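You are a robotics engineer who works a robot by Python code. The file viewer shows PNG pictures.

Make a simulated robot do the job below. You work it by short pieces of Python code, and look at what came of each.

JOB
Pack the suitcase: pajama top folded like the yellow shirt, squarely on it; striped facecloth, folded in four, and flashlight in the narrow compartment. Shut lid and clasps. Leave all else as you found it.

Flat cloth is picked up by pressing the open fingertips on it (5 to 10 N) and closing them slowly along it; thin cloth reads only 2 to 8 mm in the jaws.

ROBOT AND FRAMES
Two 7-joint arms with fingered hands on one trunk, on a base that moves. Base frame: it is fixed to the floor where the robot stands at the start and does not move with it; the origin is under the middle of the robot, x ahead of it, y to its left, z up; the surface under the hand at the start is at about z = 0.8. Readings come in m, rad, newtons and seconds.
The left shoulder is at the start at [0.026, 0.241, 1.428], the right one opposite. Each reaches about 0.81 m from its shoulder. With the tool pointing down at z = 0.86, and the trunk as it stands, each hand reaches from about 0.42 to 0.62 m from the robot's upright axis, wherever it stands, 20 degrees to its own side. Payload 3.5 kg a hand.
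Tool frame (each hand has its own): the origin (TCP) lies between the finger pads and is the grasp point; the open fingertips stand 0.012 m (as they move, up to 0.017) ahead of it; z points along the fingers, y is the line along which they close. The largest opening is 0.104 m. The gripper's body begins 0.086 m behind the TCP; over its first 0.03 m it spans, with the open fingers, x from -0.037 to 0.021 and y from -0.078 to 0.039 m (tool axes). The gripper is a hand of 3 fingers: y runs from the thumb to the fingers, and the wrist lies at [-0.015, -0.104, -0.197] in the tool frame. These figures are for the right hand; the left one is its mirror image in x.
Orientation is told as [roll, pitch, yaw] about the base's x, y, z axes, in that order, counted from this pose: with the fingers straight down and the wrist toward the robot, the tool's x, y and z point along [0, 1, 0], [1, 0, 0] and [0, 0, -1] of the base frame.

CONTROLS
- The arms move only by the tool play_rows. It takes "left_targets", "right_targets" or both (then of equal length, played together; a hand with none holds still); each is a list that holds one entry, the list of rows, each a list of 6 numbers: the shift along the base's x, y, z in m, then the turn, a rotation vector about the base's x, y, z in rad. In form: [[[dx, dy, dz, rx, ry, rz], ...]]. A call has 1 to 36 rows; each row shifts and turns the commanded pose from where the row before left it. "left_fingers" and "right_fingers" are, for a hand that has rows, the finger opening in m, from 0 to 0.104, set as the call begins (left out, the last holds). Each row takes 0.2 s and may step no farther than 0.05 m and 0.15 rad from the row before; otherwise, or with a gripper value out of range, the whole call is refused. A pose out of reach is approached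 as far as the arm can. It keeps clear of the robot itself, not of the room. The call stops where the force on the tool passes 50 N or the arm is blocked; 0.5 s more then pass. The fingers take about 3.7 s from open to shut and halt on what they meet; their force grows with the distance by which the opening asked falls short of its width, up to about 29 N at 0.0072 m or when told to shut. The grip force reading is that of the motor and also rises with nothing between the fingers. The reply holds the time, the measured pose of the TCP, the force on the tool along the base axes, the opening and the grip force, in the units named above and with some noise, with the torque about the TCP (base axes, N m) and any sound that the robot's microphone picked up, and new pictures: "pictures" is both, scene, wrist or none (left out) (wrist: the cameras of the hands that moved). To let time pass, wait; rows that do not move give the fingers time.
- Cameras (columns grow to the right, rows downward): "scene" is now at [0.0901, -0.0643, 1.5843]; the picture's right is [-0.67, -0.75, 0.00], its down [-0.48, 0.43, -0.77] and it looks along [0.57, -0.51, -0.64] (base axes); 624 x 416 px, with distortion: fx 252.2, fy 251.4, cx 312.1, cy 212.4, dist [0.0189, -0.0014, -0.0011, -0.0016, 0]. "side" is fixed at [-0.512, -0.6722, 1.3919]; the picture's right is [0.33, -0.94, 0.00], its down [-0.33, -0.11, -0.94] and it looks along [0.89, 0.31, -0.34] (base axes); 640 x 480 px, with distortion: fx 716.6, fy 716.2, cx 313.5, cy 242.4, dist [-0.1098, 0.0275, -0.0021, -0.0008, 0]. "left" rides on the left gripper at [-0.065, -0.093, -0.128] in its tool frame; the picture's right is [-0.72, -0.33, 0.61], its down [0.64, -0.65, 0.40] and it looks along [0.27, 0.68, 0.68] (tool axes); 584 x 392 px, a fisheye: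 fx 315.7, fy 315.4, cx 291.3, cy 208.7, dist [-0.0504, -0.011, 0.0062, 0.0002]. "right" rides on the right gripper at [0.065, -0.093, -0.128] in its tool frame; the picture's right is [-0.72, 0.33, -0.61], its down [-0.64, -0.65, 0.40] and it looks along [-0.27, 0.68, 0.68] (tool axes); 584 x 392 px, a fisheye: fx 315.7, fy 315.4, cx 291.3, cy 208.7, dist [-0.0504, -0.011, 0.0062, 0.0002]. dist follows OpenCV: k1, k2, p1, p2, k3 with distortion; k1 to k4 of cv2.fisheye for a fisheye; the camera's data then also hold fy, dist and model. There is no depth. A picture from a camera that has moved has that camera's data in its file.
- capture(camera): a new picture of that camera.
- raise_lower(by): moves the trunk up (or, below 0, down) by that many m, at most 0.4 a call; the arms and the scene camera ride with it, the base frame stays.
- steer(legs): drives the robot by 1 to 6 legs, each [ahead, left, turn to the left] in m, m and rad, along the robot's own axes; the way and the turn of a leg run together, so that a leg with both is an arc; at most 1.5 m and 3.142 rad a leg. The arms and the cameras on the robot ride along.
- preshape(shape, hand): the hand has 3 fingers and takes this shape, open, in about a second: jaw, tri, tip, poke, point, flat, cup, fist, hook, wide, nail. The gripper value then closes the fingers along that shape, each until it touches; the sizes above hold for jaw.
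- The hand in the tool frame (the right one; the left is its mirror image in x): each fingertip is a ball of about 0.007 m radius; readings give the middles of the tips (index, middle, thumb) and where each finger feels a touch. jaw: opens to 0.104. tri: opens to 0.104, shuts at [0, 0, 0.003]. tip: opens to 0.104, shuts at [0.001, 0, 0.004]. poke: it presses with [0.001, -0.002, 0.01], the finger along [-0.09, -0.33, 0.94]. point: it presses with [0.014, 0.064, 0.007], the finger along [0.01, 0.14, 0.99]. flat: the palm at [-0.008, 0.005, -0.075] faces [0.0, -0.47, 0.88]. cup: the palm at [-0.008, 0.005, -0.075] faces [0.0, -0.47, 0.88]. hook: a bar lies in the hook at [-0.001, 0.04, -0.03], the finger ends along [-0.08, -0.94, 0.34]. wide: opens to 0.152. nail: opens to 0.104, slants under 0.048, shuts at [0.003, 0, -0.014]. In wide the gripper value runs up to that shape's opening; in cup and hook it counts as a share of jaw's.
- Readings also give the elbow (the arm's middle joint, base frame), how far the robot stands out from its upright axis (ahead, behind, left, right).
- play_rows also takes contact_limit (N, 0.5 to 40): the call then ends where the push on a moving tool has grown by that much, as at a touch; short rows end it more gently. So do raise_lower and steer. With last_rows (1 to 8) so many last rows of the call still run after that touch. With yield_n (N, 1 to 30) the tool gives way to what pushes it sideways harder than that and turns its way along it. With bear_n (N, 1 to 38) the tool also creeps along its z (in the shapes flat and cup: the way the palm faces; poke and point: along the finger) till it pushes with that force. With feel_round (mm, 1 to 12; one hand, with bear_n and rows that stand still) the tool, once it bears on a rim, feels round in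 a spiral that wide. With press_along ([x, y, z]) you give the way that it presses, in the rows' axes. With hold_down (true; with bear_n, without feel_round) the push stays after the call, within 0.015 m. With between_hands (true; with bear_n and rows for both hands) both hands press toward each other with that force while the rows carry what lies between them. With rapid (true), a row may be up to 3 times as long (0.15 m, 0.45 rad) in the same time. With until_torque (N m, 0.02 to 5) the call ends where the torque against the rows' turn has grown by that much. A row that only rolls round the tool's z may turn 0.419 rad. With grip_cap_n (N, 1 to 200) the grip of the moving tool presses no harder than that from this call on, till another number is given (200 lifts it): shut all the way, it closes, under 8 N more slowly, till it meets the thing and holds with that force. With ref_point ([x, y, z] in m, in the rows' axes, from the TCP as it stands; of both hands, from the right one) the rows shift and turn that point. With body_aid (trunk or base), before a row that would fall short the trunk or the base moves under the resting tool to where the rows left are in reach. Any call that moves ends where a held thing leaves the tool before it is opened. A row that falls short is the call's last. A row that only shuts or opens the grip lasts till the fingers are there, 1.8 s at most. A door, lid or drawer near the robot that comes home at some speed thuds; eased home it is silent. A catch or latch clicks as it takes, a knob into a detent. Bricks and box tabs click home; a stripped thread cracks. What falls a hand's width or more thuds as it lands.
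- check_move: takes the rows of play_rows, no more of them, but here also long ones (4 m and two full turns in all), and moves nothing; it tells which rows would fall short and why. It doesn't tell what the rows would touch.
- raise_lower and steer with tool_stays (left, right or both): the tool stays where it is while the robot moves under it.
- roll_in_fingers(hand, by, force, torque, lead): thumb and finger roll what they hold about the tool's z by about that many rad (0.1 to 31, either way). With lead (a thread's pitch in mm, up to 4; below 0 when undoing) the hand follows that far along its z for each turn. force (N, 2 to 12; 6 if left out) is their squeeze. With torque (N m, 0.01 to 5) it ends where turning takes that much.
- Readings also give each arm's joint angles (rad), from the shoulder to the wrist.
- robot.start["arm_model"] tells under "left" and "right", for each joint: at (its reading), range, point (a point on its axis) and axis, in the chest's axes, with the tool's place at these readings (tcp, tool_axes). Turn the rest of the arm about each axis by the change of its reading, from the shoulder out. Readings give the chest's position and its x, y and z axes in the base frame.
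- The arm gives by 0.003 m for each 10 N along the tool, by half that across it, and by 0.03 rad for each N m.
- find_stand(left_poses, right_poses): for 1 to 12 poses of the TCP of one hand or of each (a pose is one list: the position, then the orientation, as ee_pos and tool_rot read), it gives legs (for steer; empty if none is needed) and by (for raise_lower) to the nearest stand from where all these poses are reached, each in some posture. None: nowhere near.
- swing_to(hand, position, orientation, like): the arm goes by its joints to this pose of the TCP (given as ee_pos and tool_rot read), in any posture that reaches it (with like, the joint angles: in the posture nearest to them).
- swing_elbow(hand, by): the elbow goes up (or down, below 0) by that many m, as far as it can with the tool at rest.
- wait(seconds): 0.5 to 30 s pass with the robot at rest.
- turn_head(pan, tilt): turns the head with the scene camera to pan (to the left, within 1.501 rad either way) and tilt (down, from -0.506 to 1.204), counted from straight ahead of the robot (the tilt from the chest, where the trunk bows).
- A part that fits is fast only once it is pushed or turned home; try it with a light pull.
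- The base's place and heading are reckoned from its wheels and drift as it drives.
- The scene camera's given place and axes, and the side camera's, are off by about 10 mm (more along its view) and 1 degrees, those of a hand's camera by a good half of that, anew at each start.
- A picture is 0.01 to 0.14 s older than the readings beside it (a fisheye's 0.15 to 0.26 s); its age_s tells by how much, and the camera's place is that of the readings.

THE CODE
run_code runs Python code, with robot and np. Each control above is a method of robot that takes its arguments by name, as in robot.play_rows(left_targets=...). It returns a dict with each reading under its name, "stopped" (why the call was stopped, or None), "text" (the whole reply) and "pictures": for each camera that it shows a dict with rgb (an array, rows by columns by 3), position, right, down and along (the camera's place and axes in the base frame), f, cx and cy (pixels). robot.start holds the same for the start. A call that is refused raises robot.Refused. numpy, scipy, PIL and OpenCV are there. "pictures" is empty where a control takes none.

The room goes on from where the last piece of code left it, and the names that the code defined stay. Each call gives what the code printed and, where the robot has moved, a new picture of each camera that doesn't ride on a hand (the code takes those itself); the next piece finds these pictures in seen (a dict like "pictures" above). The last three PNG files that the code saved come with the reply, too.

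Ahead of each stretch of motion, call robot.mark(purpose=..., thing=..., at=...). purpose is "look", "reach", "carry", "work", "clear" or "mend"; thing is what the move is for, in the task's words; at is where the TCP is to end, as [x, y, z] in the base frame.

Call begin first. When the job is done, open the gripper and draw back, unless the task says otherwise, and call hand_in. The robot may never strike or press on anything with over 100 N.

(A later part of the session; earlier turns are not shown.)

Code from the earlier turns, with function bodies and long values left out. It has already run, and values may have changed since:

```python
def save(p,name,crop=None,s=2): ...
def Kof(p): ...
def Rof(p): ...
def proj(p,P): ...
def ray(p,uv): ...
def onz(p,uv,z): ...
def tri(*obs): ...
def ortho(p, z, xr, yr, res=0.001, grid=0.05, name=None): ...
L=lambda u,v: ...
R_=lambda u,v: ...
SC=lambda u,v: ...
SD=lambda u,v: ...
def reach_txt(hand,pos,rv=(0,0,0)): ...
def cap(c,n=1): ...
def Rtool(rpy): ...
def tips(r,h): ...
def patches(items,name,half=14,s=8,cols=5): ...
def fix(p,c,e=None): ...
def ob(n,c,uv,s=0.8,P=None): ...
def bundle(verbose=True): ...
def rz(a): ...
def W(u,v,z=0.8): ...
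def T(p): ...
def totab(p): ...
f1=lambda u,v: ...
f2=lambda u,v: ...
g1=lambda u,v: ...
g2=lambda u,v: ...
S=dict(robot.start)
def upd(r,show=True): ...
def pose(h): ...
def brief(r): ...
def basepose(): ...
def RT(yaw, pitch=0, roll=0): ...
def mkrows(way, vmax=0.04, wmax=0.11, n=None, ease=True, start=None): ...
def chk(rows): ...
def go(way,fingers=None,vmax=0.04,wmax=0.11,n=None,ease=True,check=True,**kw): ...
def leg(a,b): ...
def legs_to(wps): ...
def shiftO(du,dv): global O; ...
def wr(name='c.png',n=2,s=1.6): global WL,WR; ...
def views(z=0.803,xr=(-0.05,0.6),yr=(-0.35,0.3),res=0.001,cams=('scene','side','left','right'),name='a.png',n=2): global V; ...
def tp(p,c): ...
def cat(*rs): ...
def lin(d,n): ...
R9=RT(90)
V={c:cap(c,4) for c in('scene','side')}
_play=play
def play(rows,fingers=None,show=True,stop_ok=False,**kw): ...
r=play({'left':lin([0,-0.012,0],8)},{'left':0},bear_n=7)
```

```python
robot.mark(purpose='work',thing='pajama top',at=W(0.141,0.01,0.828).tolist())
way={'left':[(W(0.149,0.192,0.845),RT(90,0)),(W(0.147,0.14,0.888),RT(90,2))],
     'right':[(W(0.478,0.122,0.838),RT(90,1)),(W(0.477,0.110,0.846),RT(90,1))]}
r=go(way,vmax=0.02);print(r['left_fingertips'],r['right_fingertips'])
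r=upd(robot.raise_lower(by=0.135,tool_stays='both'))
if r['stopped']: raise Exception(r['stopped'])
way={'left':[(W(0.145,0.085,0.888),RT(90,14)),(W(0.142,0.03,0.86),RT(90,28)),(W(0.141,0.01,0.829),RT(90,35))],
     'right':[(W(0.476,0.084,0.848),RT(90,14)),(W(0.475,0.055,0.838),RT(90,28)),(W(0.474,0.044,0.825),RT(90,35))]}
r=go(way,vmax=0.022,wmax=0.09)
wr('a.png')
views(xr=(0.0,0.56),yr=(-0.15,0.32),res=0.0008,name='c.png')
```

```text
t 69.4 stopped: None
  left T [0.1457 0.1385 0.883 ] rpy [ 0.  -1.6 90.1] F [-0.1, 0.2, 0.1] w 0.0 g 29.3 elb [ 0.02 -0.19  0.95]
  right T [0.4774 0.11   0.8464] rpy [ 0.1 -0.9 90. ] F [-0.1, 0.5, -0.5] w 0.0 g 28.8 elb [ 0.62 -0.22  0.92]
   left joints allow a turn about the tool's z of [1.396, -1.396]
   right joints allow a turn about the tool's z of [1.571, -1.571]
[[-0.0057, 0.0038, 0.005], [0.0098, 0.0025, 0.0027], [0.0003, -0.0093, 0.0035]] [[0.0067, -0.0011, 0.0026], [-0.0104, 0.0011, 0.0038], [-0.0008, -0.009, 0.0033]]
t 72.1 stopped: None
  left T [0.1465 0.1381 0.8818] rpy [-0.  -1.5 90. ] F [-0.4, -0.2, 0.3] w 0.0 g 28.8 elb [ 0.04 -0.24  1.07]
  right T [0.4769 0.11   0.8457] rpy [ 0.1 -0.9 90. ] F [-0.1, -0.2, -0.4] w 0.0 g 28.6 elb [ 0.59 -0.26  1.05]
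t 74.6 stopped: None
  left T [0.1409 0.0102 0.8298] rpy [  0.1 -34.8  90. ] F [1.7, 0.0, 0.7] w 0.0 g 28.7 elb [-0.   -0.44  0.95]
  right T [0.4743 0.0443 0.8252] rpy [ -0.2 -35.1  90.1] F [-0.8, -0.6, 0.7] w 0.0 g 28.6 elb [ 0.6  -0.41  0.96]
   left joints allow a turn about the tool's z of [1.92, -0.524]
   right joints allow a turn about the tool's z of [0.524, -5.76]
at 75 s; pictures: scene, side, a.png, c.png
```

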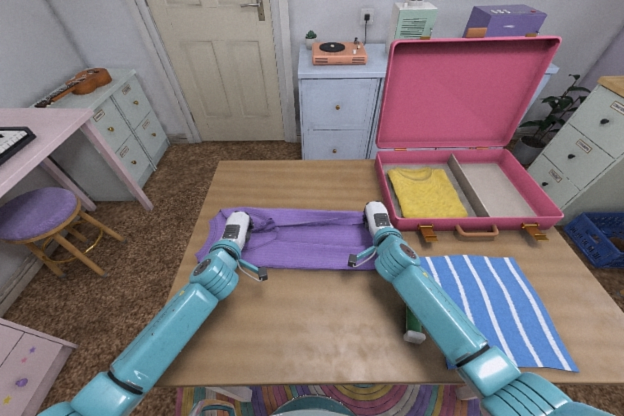

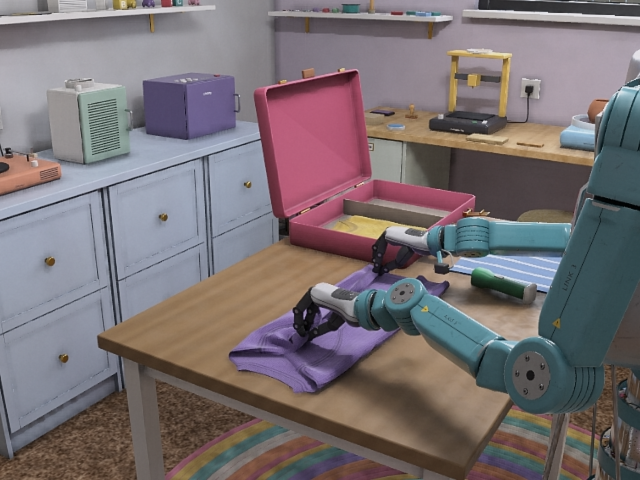

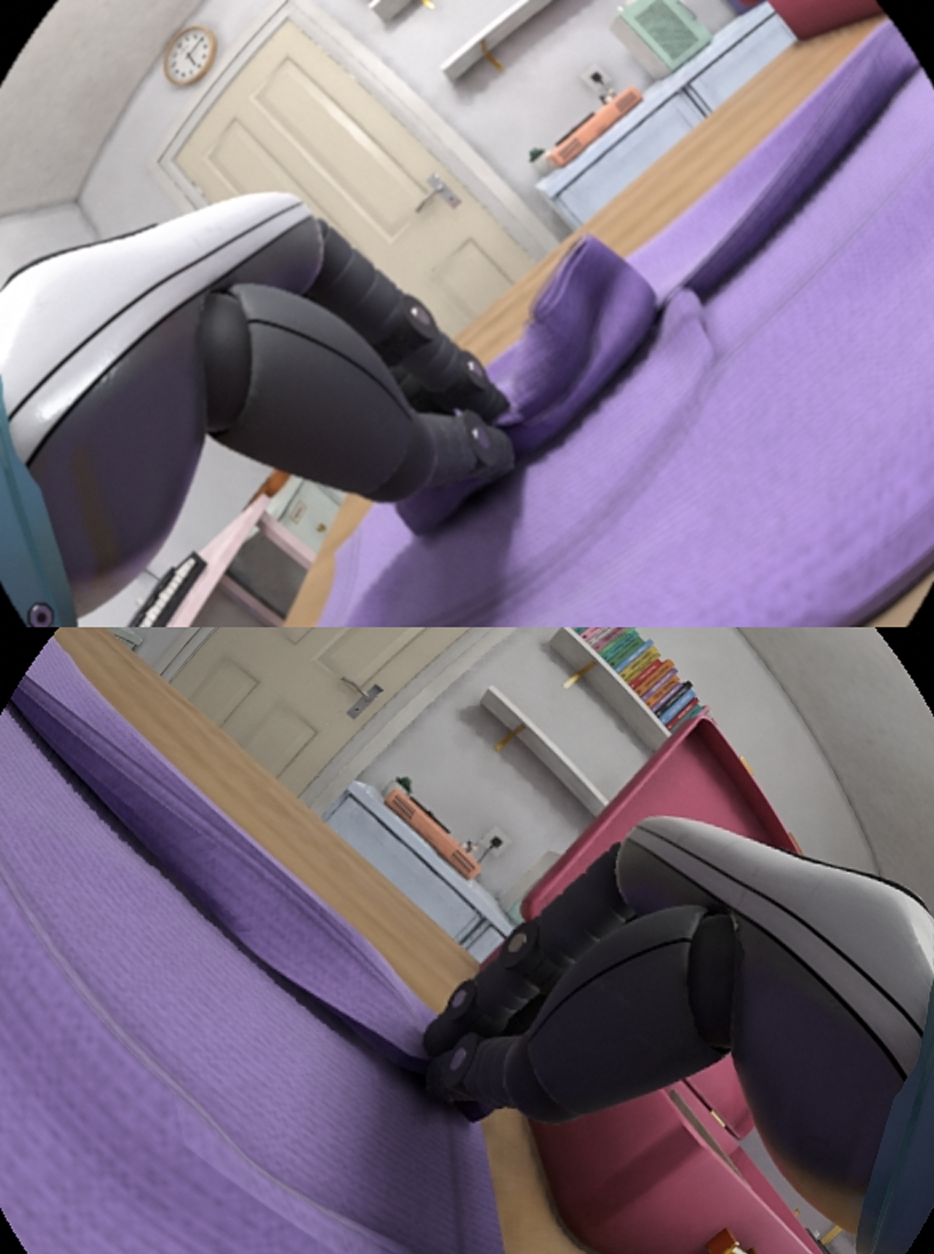

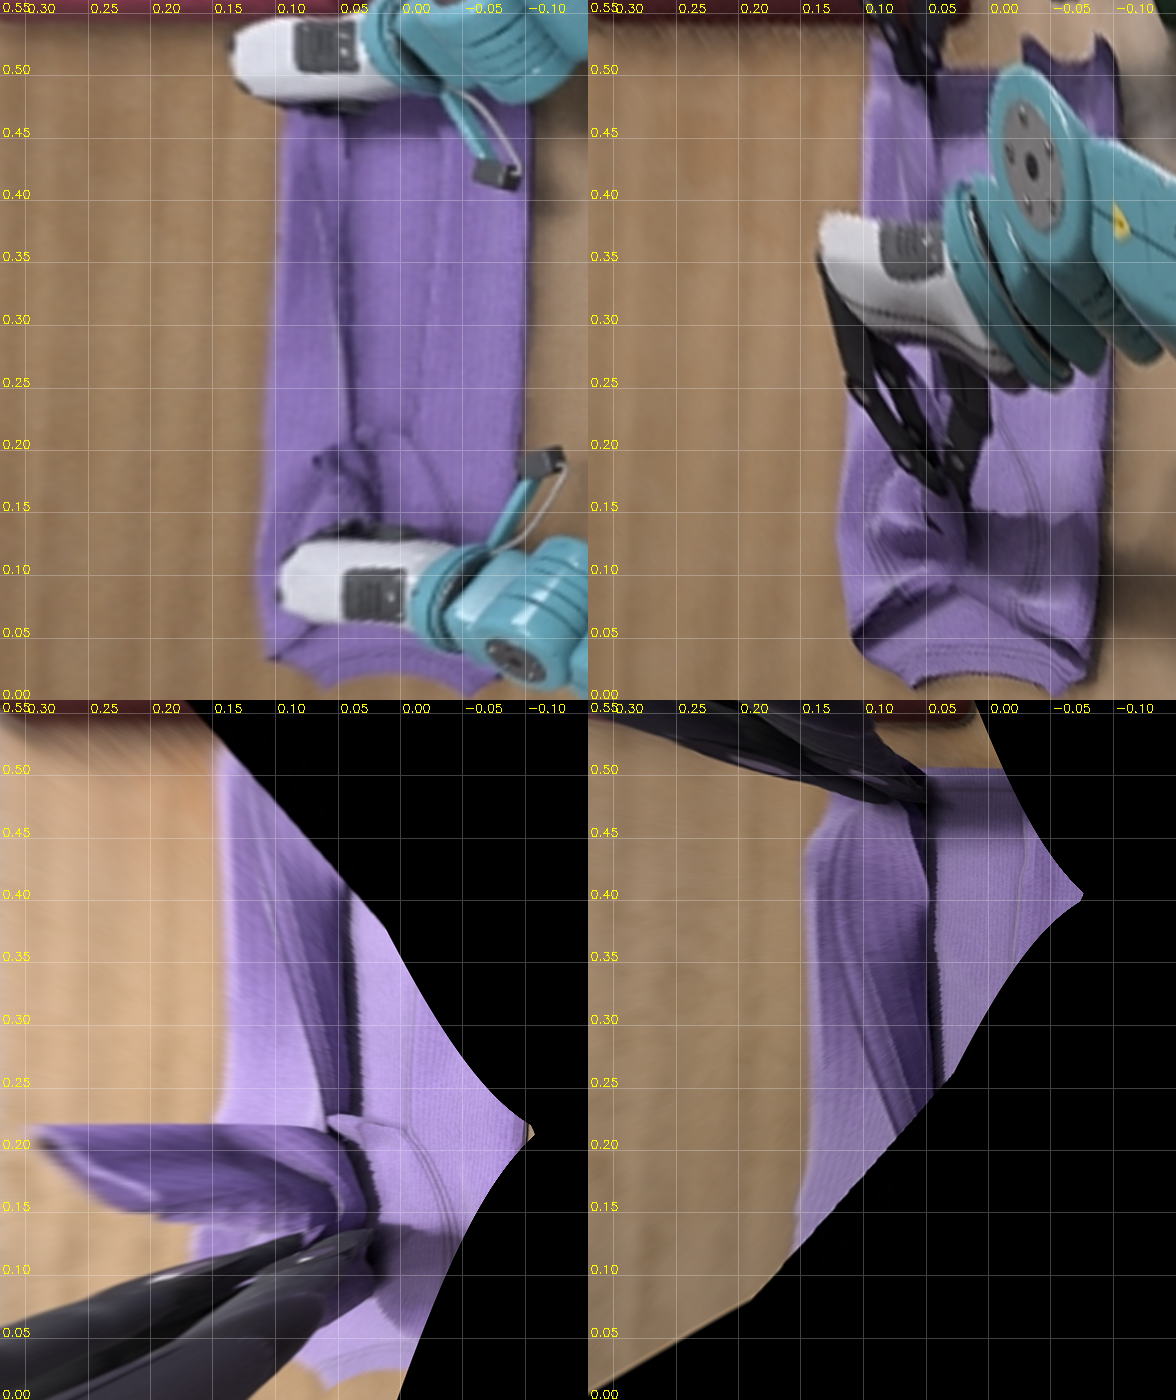

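```python
robot.mark(purpose='work',thing='pajama top',at=W(0.14,-0.055,0.824).tolist())
a={h:lin([0,0,0.004],3) for h in('left','right')}
stt={h:(pose(h)[0]+[0,0,0.004],pose(h)[1]) for h in a}
way={'left':[(W(0.141,0.0,0.855),RT(90,18)),(W(0.15,0.04,0.872),RT(90,0))],
     'right':[(W(0.474,0.036,0.848),RT(90,18)),(W(0.44,0.05,0.868),RT(90,0))]}
r=play(cat(a,mkrows(way,0.025,0.11,start=stt)),{'left':0.024,'right':0.024})
wr('a.png')
views(z=0.807,xr=(0.0,0.56),yr=(-0.15,0.2),res=0.0008,name='c.png')
save(V['side'],'b.png',(210,240,460,405),5)
```

```text
t 77.5 stopped: None
  left T [0.1503 0.0401 0.8723] rpy [ 0.  -0.1 90.1] F [0.1, 0.2, -0.3] w 0.0235 g 0.1 elb [ 0.   -0.31  1.01]
  right T [0.4396 0.0494 0.868 ] rpy [ 0.   0.2 89.8] F [0.5, 0.2, -0.1] w 0.0242 g 0.0 elb [ 0.59 -0.29  1.02]
   left joints allow a turn about the tool's z of [1.571, -1.571]
   right joints allow a turn about the tool's z of [1.396, -1.396]
at 78 s; pictures: scene, side, a.png, c.png, b.png
```

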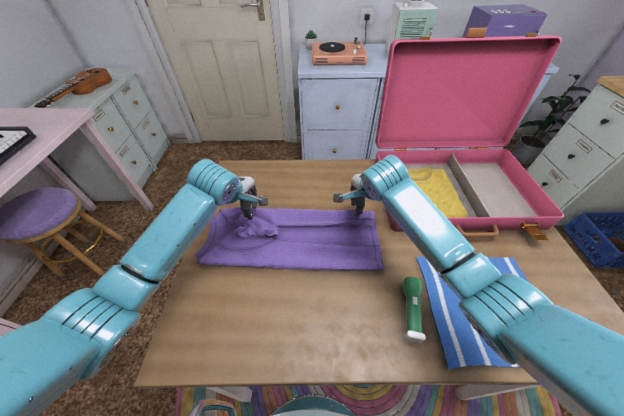

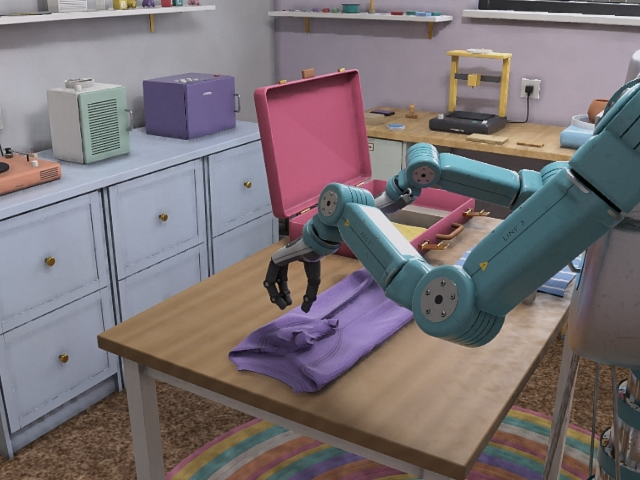

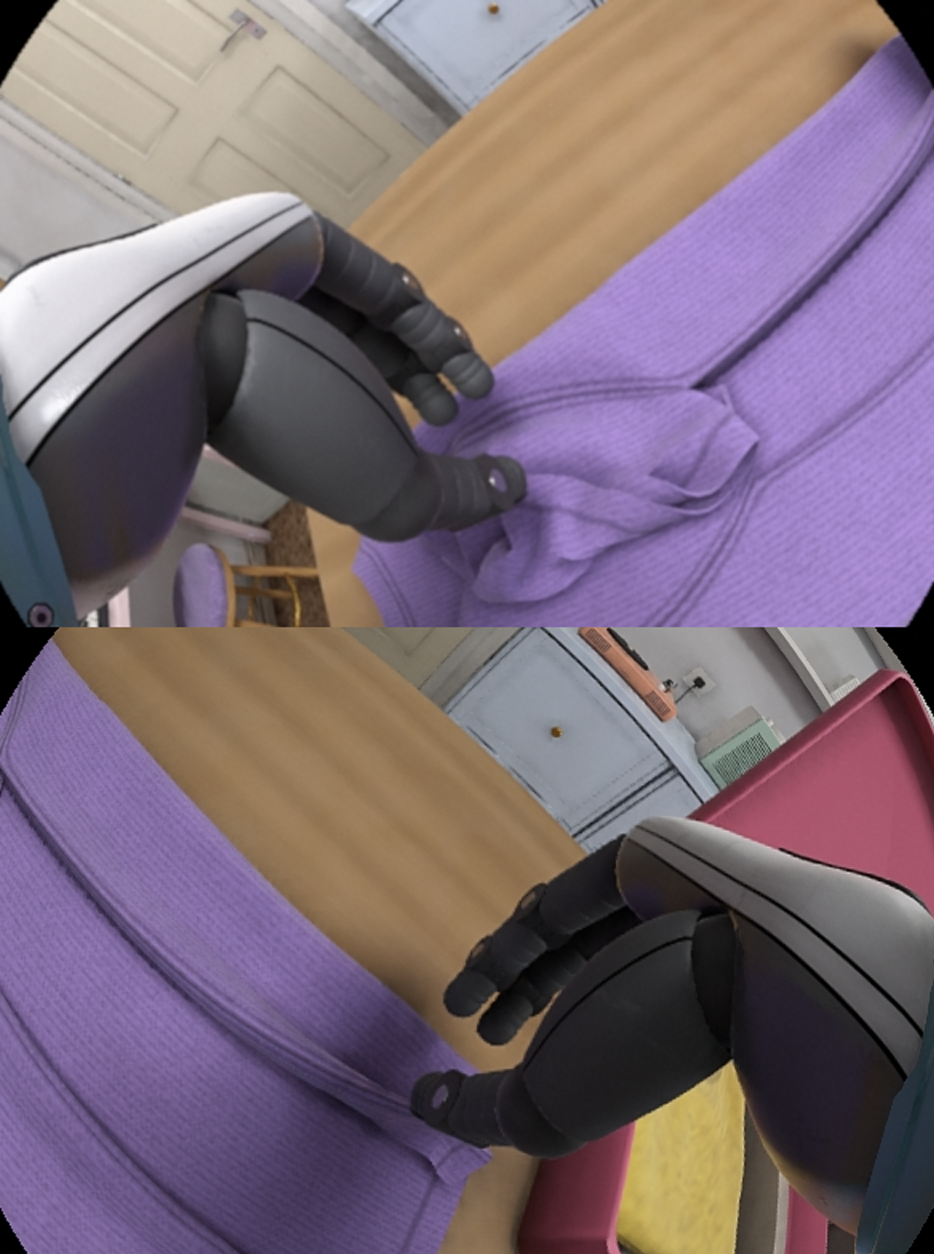

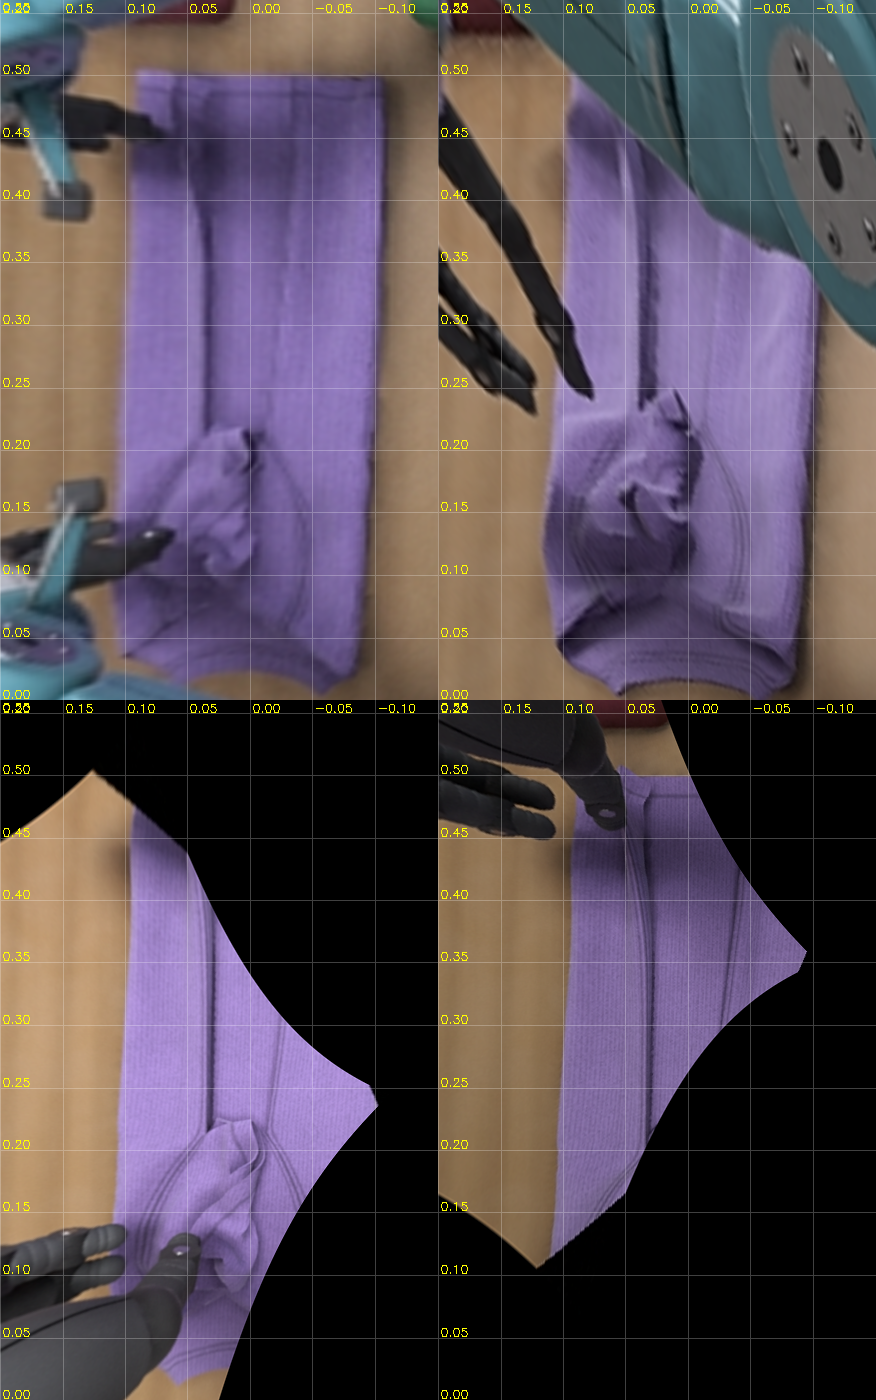

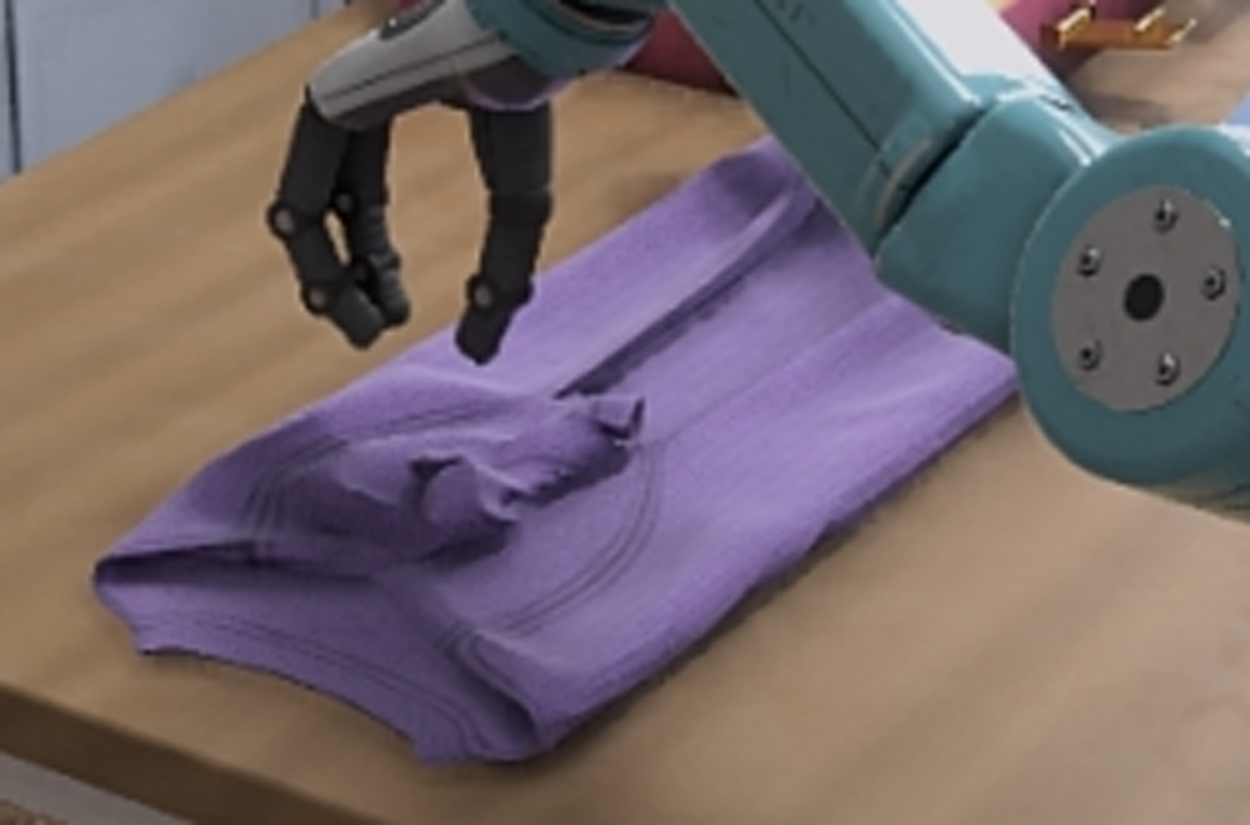

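```python
way={'left':[(W(0.15,0.062,0.86),R9),(W(0.149,0.068,0.842),R9),(W(0.148,0.064,0.829),R9)],
     'right':[(W(0.38,0.068,0.855),R9),(W(0.352,0.073,0.838),R9),(W(0.352,0.070,0.8225),R9)]}
a=mkrows(way,0.022,n=6)
stt={h:way[h][-1] for h in way}
way={'left':[(W(0.143,0.03,0.8275),R9),(W(0.137,-0.01,0.826),R9),(W(0.132,-0.045,0.8255),R9),(W(0.13,-0.062,0.828),R9),(W(0.14,-0.085,0.89),R9)],
     'right':[(W(0.385,0.045,0.821),R9),(W(0.435,0.036,0.8205),R9),(W(0.475,0.026,0.8205),R9),(W(0.486,0.003,0.823),R9),(W(0.47,-0.03,0.89),R9)]}
rows=cat(a,mkrows(way,0.016,start=stt)); print(len(rows['left']),chk(rows))
r=play(rows,{'left':0.0,'right':0.0})
wr('a.png')
views(z=0.807,xr=(0.0,0.56),yr=(-0.15,0.2),res=0.0008,name='c.png')
save(V['side'],'b.png',(210,240,460,405),5)
```

```text
23 every row is in reach
t 82.6 stopped: None
  left T [ 0.1399 -0.0851  0.8905] rpy [-0.  -0.3 90.2] F [-0.5, 0.0, -0.2] w 0.0 g 2.7 elb [-0.04 -0.39  0.98]
  right T [ 0.4702 -0.0298  0.89  ] rpy [ 0.1  0.  89.8] F [0.0, 0.4, -0.2] w 0.0 g 3.3 elb [ 0.67 -0.33  1.01]
   left joints allow a turn about the tool's z of [4.014, -1.047]
   right joints allow a turn about the tool's z of [1.396, -2.618]
at 83 s; pictures: scene, side, a.png, c.png, b.png
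```

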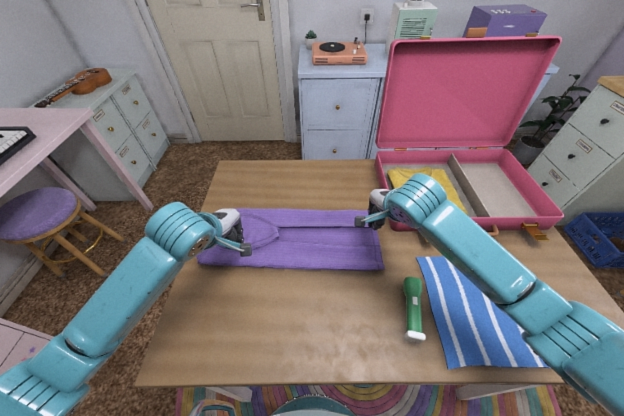

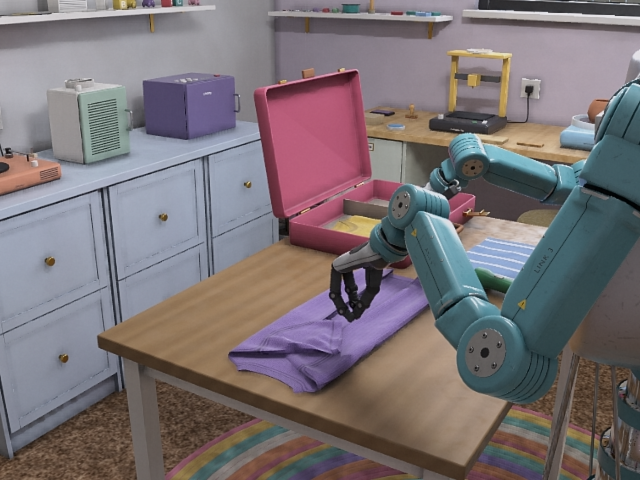

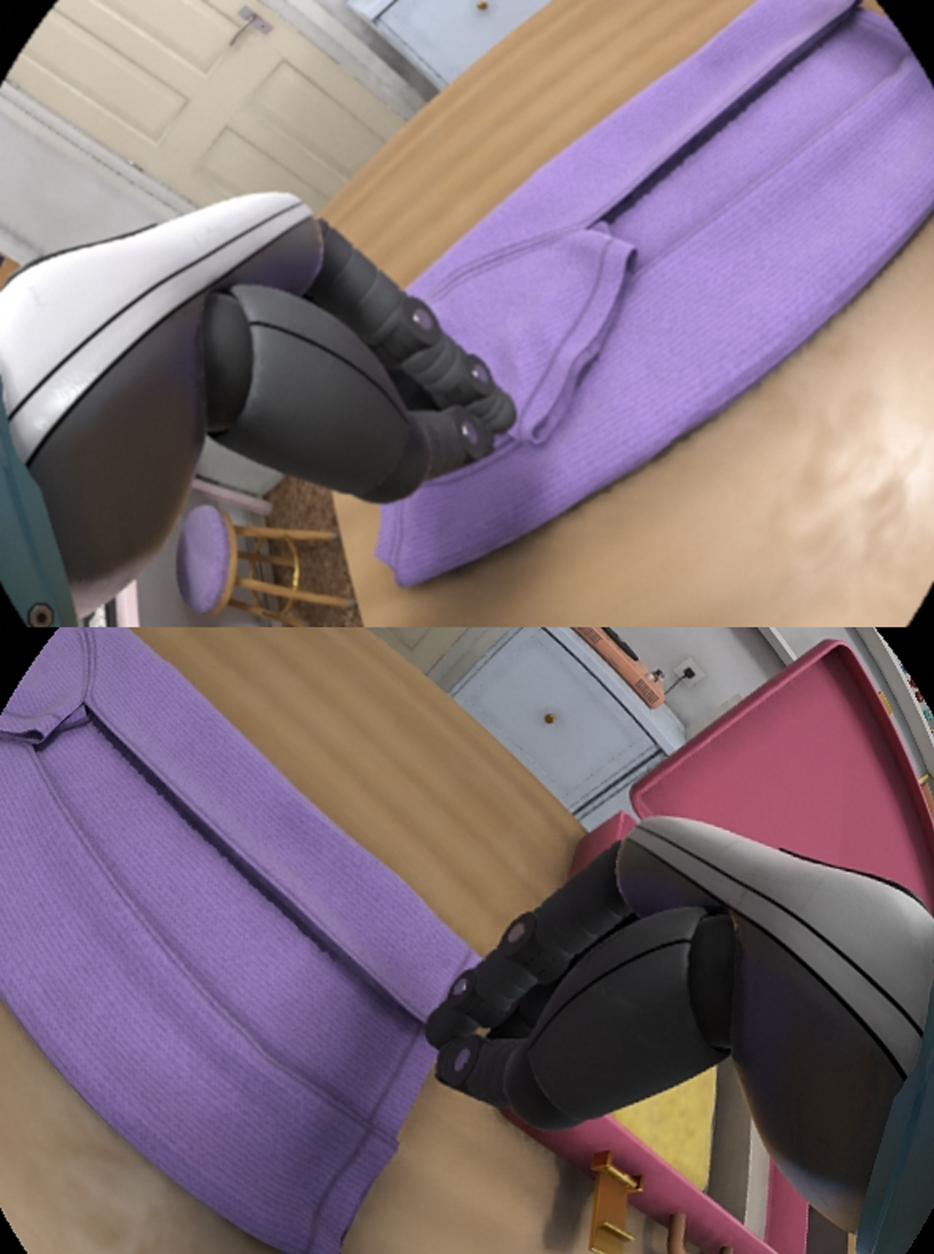

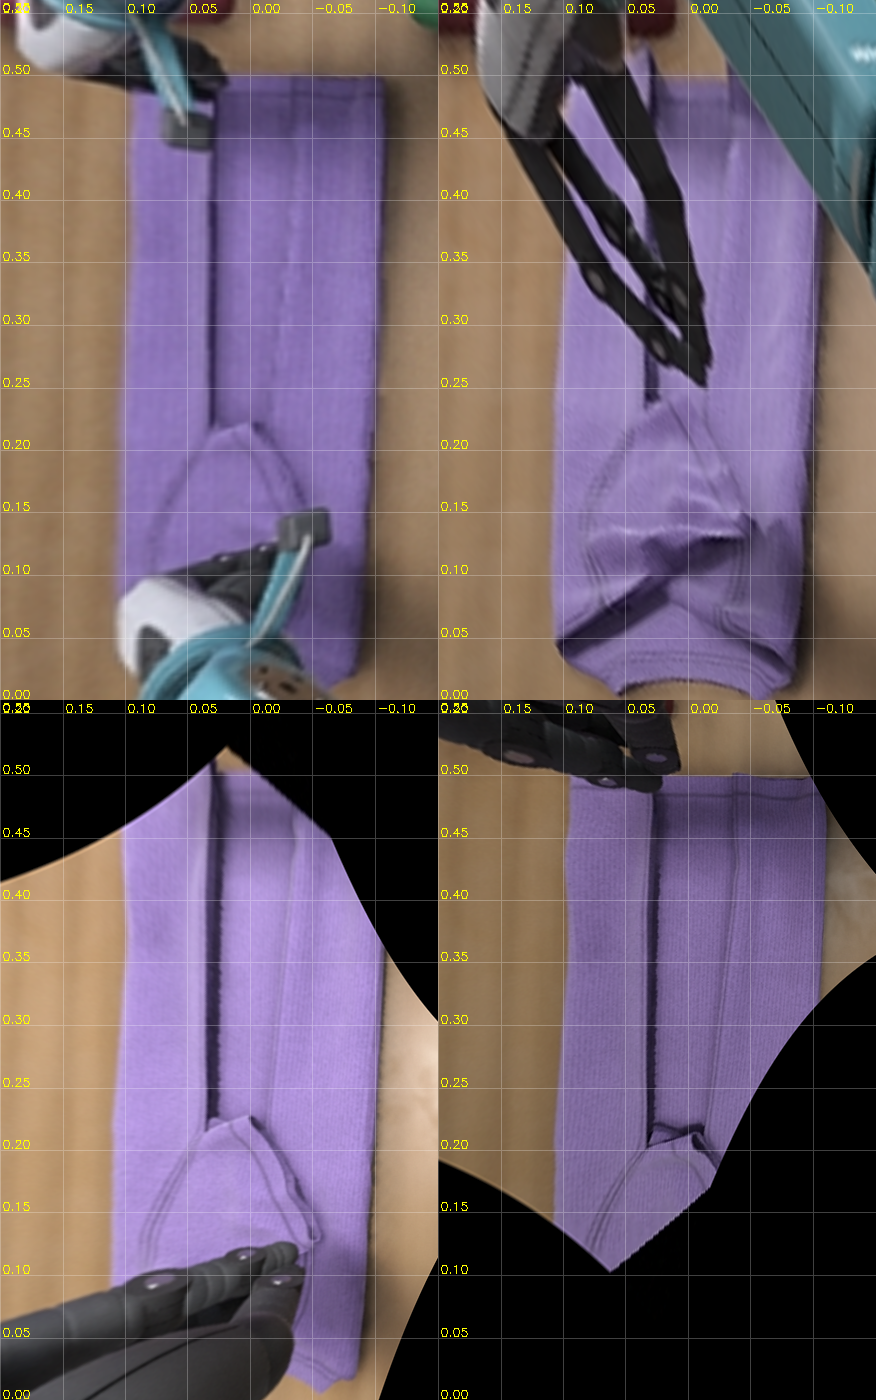

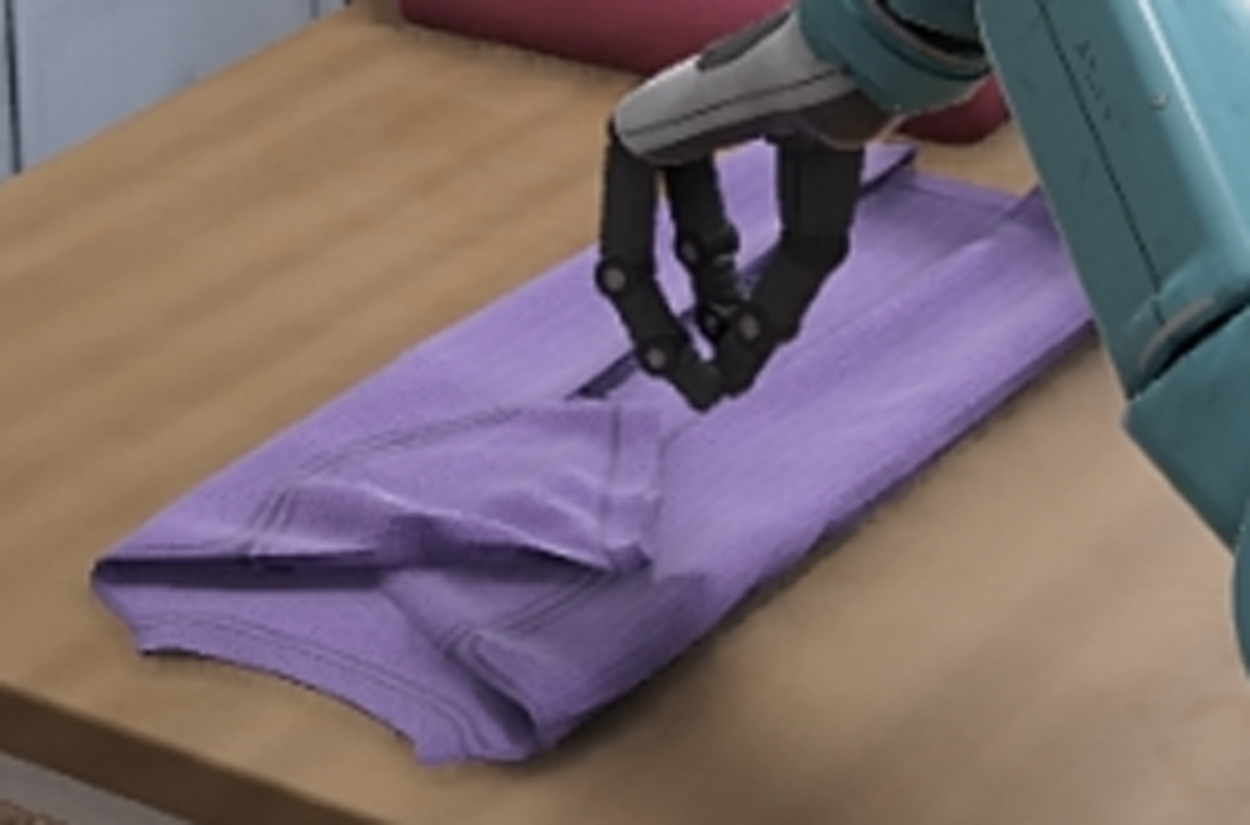

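```python
lg=legs_to([(-0.24,-0.54,45),(-0.235,0.024,-2.6)])
robot.mark(purpose='reach',thing='pajama top',at=W(0.473,0.064,0.815).tolist())
r=upd(robot.steer(legs=lg)); print(basepose())
views(z=0.803,xr=(-0.08,0.62),yr=(-0.38,0.38),res=0.0012,name='c.png')
```

```text
legs [[-0.211, 0.523, -0.779], [0.215, 0.539, -0.831]] min to leg 0.297, to top 0.204 end [-0.235  0.024 -0.045]
t 88.6 stopped: None
  left T [0.2443 0.1793 0.8897] rpy [ 0.  -0.3 -3.8] F [0.3, 0.3, -0.1] w 0.0 g 2.9 elb [-0.04  0.38  0.98]
  right T [ 0.2764 -0.155   0.8898] rpy [ 0.   0.1 -4.1] F [0.2, 0.0, -0.2] w 0.0 g 2.3 elb [-0.04 -0.33  1.01]
[-0.22724112  0.04055147 -0.07083384]
at 89 s; pictures: scene, side, c.png
```

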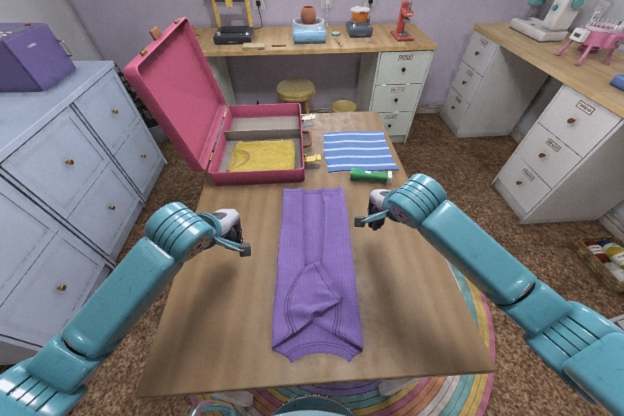

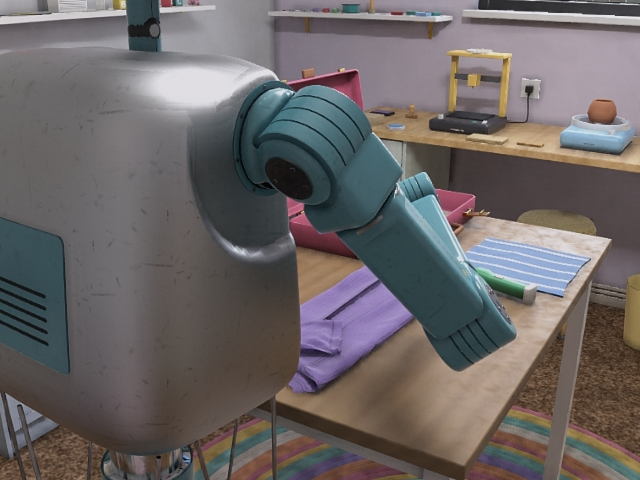

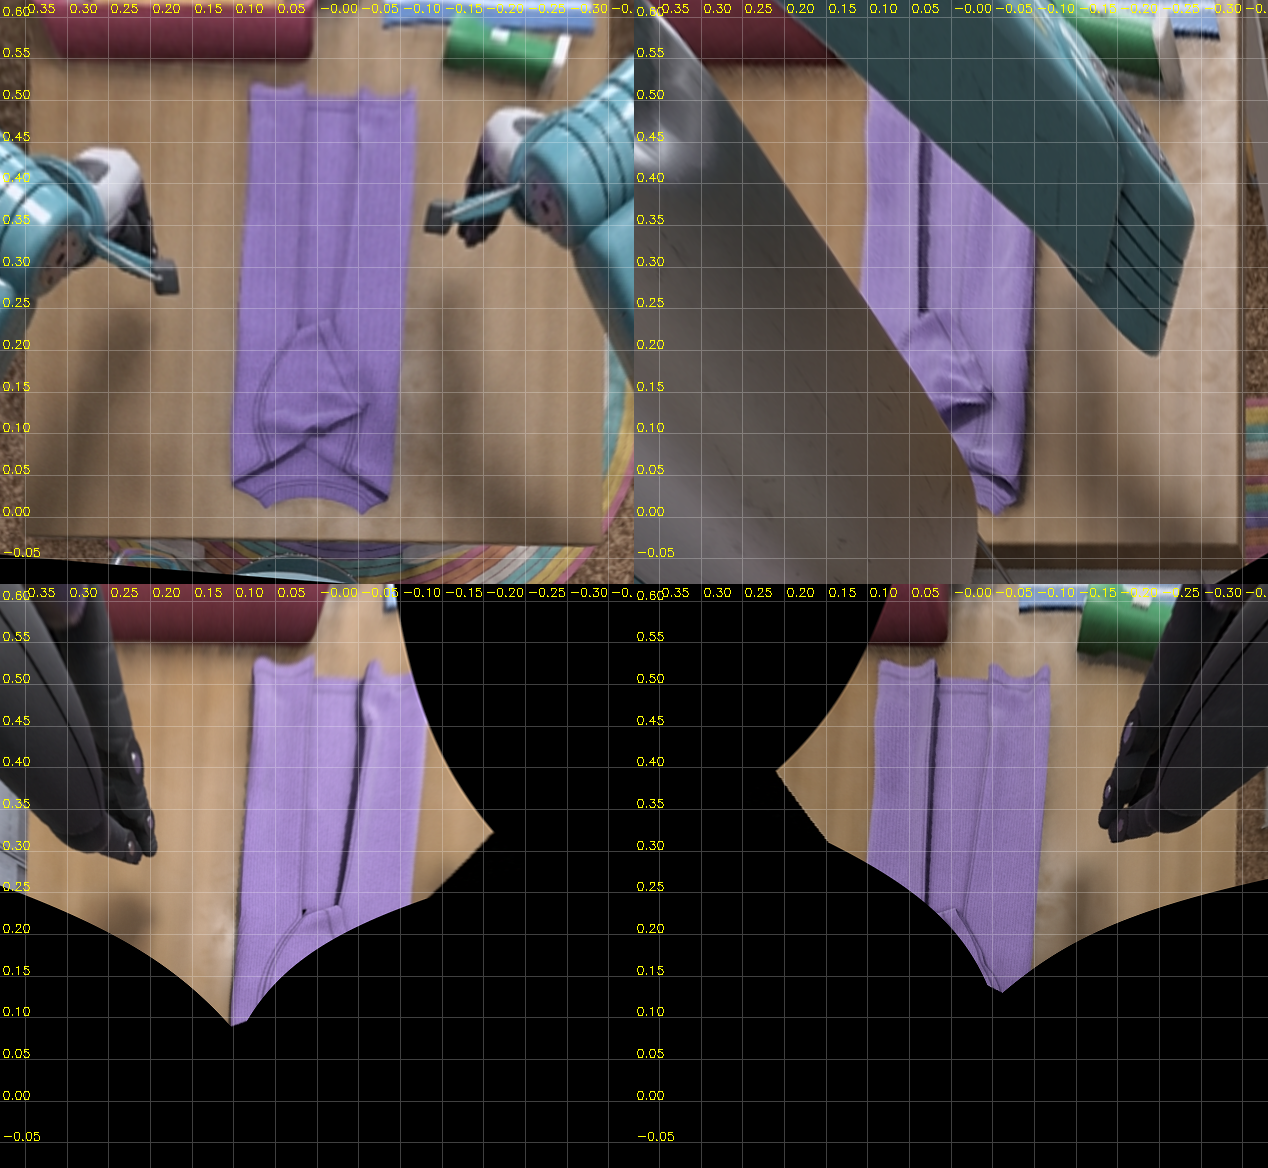

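```python
RL=RT(-16);RR=RT(10)
r=go({'left':[(W(0.41,0.064,0.875),RL)],'right':[(W(0.405,-0.093,0.875),RR)]},{'left':0.036,'right':0.036},vmax=0.035)
r=upd(robot.raise_lower(by=-0.085,tool_stays='both'))
way={'left':[(W(0.465,0.06,0.85),RL),(W(0.477,0.058,0.8225),RL)],'right':[(W(0.46,-0.092,0.85),RR),(W(0.472,-0.092,0.8225),RR)]}
print(chk(mkrows(way)))
views(z=0.805,xr=(0.3,0.6),yr=(-0.2,0.2),res=0.0006,name='c.png',cams=('left','right'))
```

```text
t 90.9 stopped: None
  left T [0.4091 0.063  0.8761] rpy [ -0.1   0.  -15.6] F [0.4, 0.4, -0.4] w 0.0373 g 0.1 elb [0.08 0.26 1.05]
  right T [ 0.4037 -0.0936  0.8751] rpy [ 0.   0.1 10. ] F [-0.3, -0.4, 0.3] w 0.0345 g 0.1 elb [ 0.05 -0.24  1.06]
   left joints allow a turn about the tool's z of [0.873, -1.047]
   right joints allow a turn about the tool's z of [1.047, -0.873]
t 92.9 stopped: None
  left T [0.4095 0.0636 0.876 ] rpy [ -0.1  -0.1 -16.1] F [0.0, 0.1, -0.3] w 0.0373 g 0.0 elb [0.11 0.28 0.98]
  right T [ 0.4045 -0.0938  0.876 ] rpy [ 0.  0. 10.] F [0.1, -0.1, -0.2] w 0.0345 g 0.0 elb [ 0.08 -0.27  0.99]
every row is in reach
at 93 s; pictures: scene, side, c.png
```

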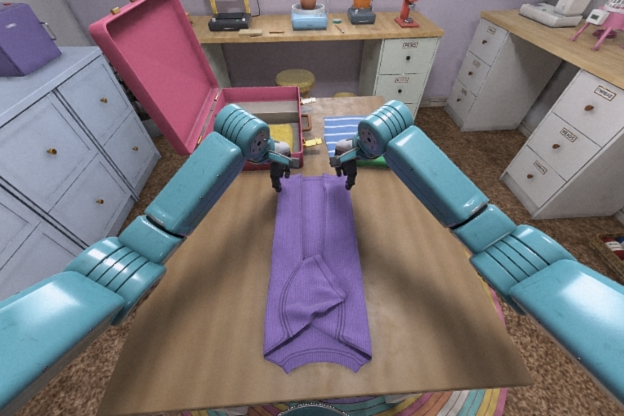

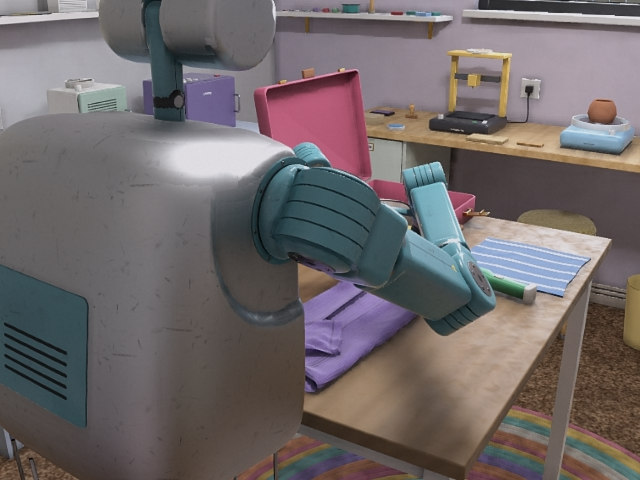

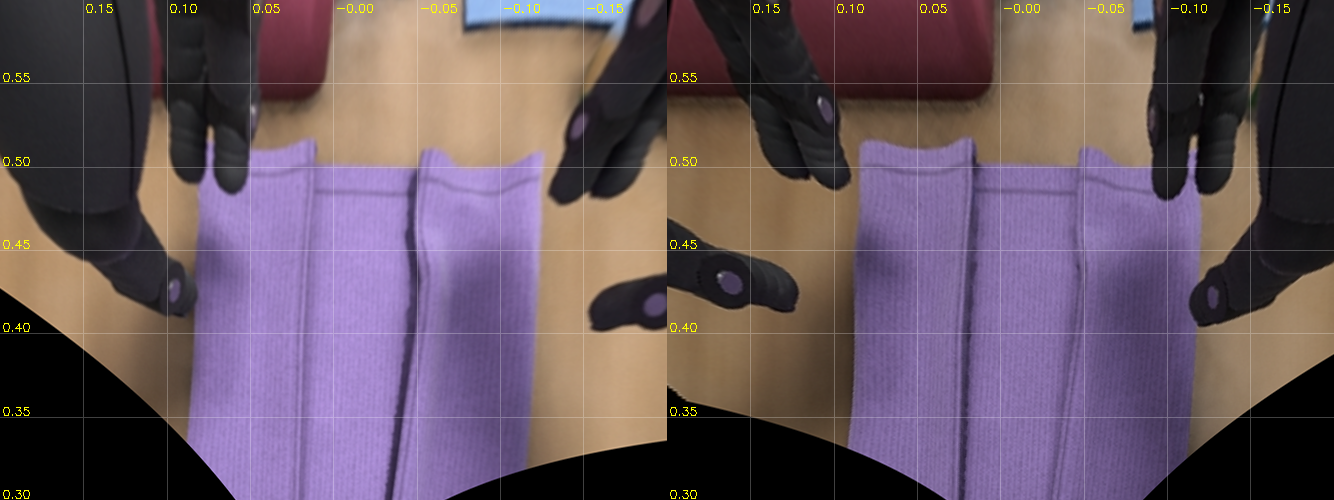

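```python
way={'left':[(W(0.464,0.058,0.85),RL),(W(0.473,0.055,0.8215),RL)],'right':[(W(0.46,-0.093,0.85),RR),(W(0.470,-0.093,0.8215),RR)]}
r=go(way,vmax=0.022)
Z=np.zeros((5,6)); r=play({'left':Z,'right':Z},bear_n=7)
print(r['left_fingertips'],r['right_fingertips'])
wr('a.png')
Z=np.zeros((8,6)); r=play({'left':Z,'right':Z},{'left':0,'right':0},bear_n=7)
print(r['left_fingertips'],r['right_fingertips'])
wr('b.png')
views(z=0.803,xr=(-0.05,0.56),yr=(-0.2,0.2),res=0.0008,name='c.png',cams=('scene',))
```

```text
t 94.8 stopped: None
  left T [0.473  0.0545 0.821 ] rpy [ -0.1   0.  -16.2] F [-0.3, -0.1, 0.5] w 0.0373 g 0.0 elb [0.13 0.23 1.01]
  right T [ 0.4701 -0.0928  0.8213] rpy [ 0.  0. 10.] F [0.2, -0.5, 0.3] w 0.0345 g 0.0 elb [ 0.11 -0.22  1.02]
   left joints allow a turn about the tool's z of [0.524, -0.698]
   right joints allow a turn about the tool's z of [0.698, -0.349]
t 96.3 stopped: None
  left T [0.4733 0.0541 0.8158] rpy [  0.1  -0.3 -15.9] F [-0.2, -0.2, 6.5] w 0.0336 g 0.1 elb [0.13 0.23 1.01]
  right T [ 0.4706 -0.092   0.8158] rpy [ 0.  -0.4 10.1] F [-0.4, -0.7, 7.0] w 0.0368 g 0.1 elb [ 0.1  -0.21  1.02]
   left_mean force [0.16, 0.36, 3.63]
   right_mean force [-0.02, -0.47, 4.24]
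   left joints allow a turn about the tool's z of [0.524, -0.698]
   right joints allow a turn about the tool's z of [0.698, -0.349]
[[-0.006, 0.025, 0.0038], [0.0121, 0.0256, 0.0043], [-0.0005, -0.0261, 0.0035]] [[0.0054, 0.024, 0.0038], [-0.0097, 0.0245, 0.0039], [-0.0002, -0.026, 0.0028]]
t 100.1 stopped: None
  left T [0.4735 0.0544 0.8156] rpy [  0.2  -0.1 -15.7] F [-0.4, -0.6, 7.6] w 0.0 g 29.3 elb [0.13 0.23 1.01]
  right T [ 0.4703 -0.0912  0.8167] rpy [ 0.1 -0.3 10.1] F [1.0, 0.3, 6.6] w 0.0 g 29.3 elb [ 0.1  -0.21  1.02]
   left_mean force [0.67, -0.3, 6.6]
   right_mean force [0.7, 0.25, 6.86]
   left joints allow a turn about the tool's z of [0.524, -0.698]
   right joints allow a turn about the tool's z of [0.698, -0.349]
[[-0.0064, 0.0038, 0.0035], [0.0124, 0.003, 0.0036], [-0.0003, -0.0113, 0.0033]] [[0.0054, 0.0029, 0.0049], [-0.0121, 0.0025, 0.0052], [0.0005, -0.0114, 0.0044]]
at 100 s; pictures: scene, side, a.png, b.png, c.png
```

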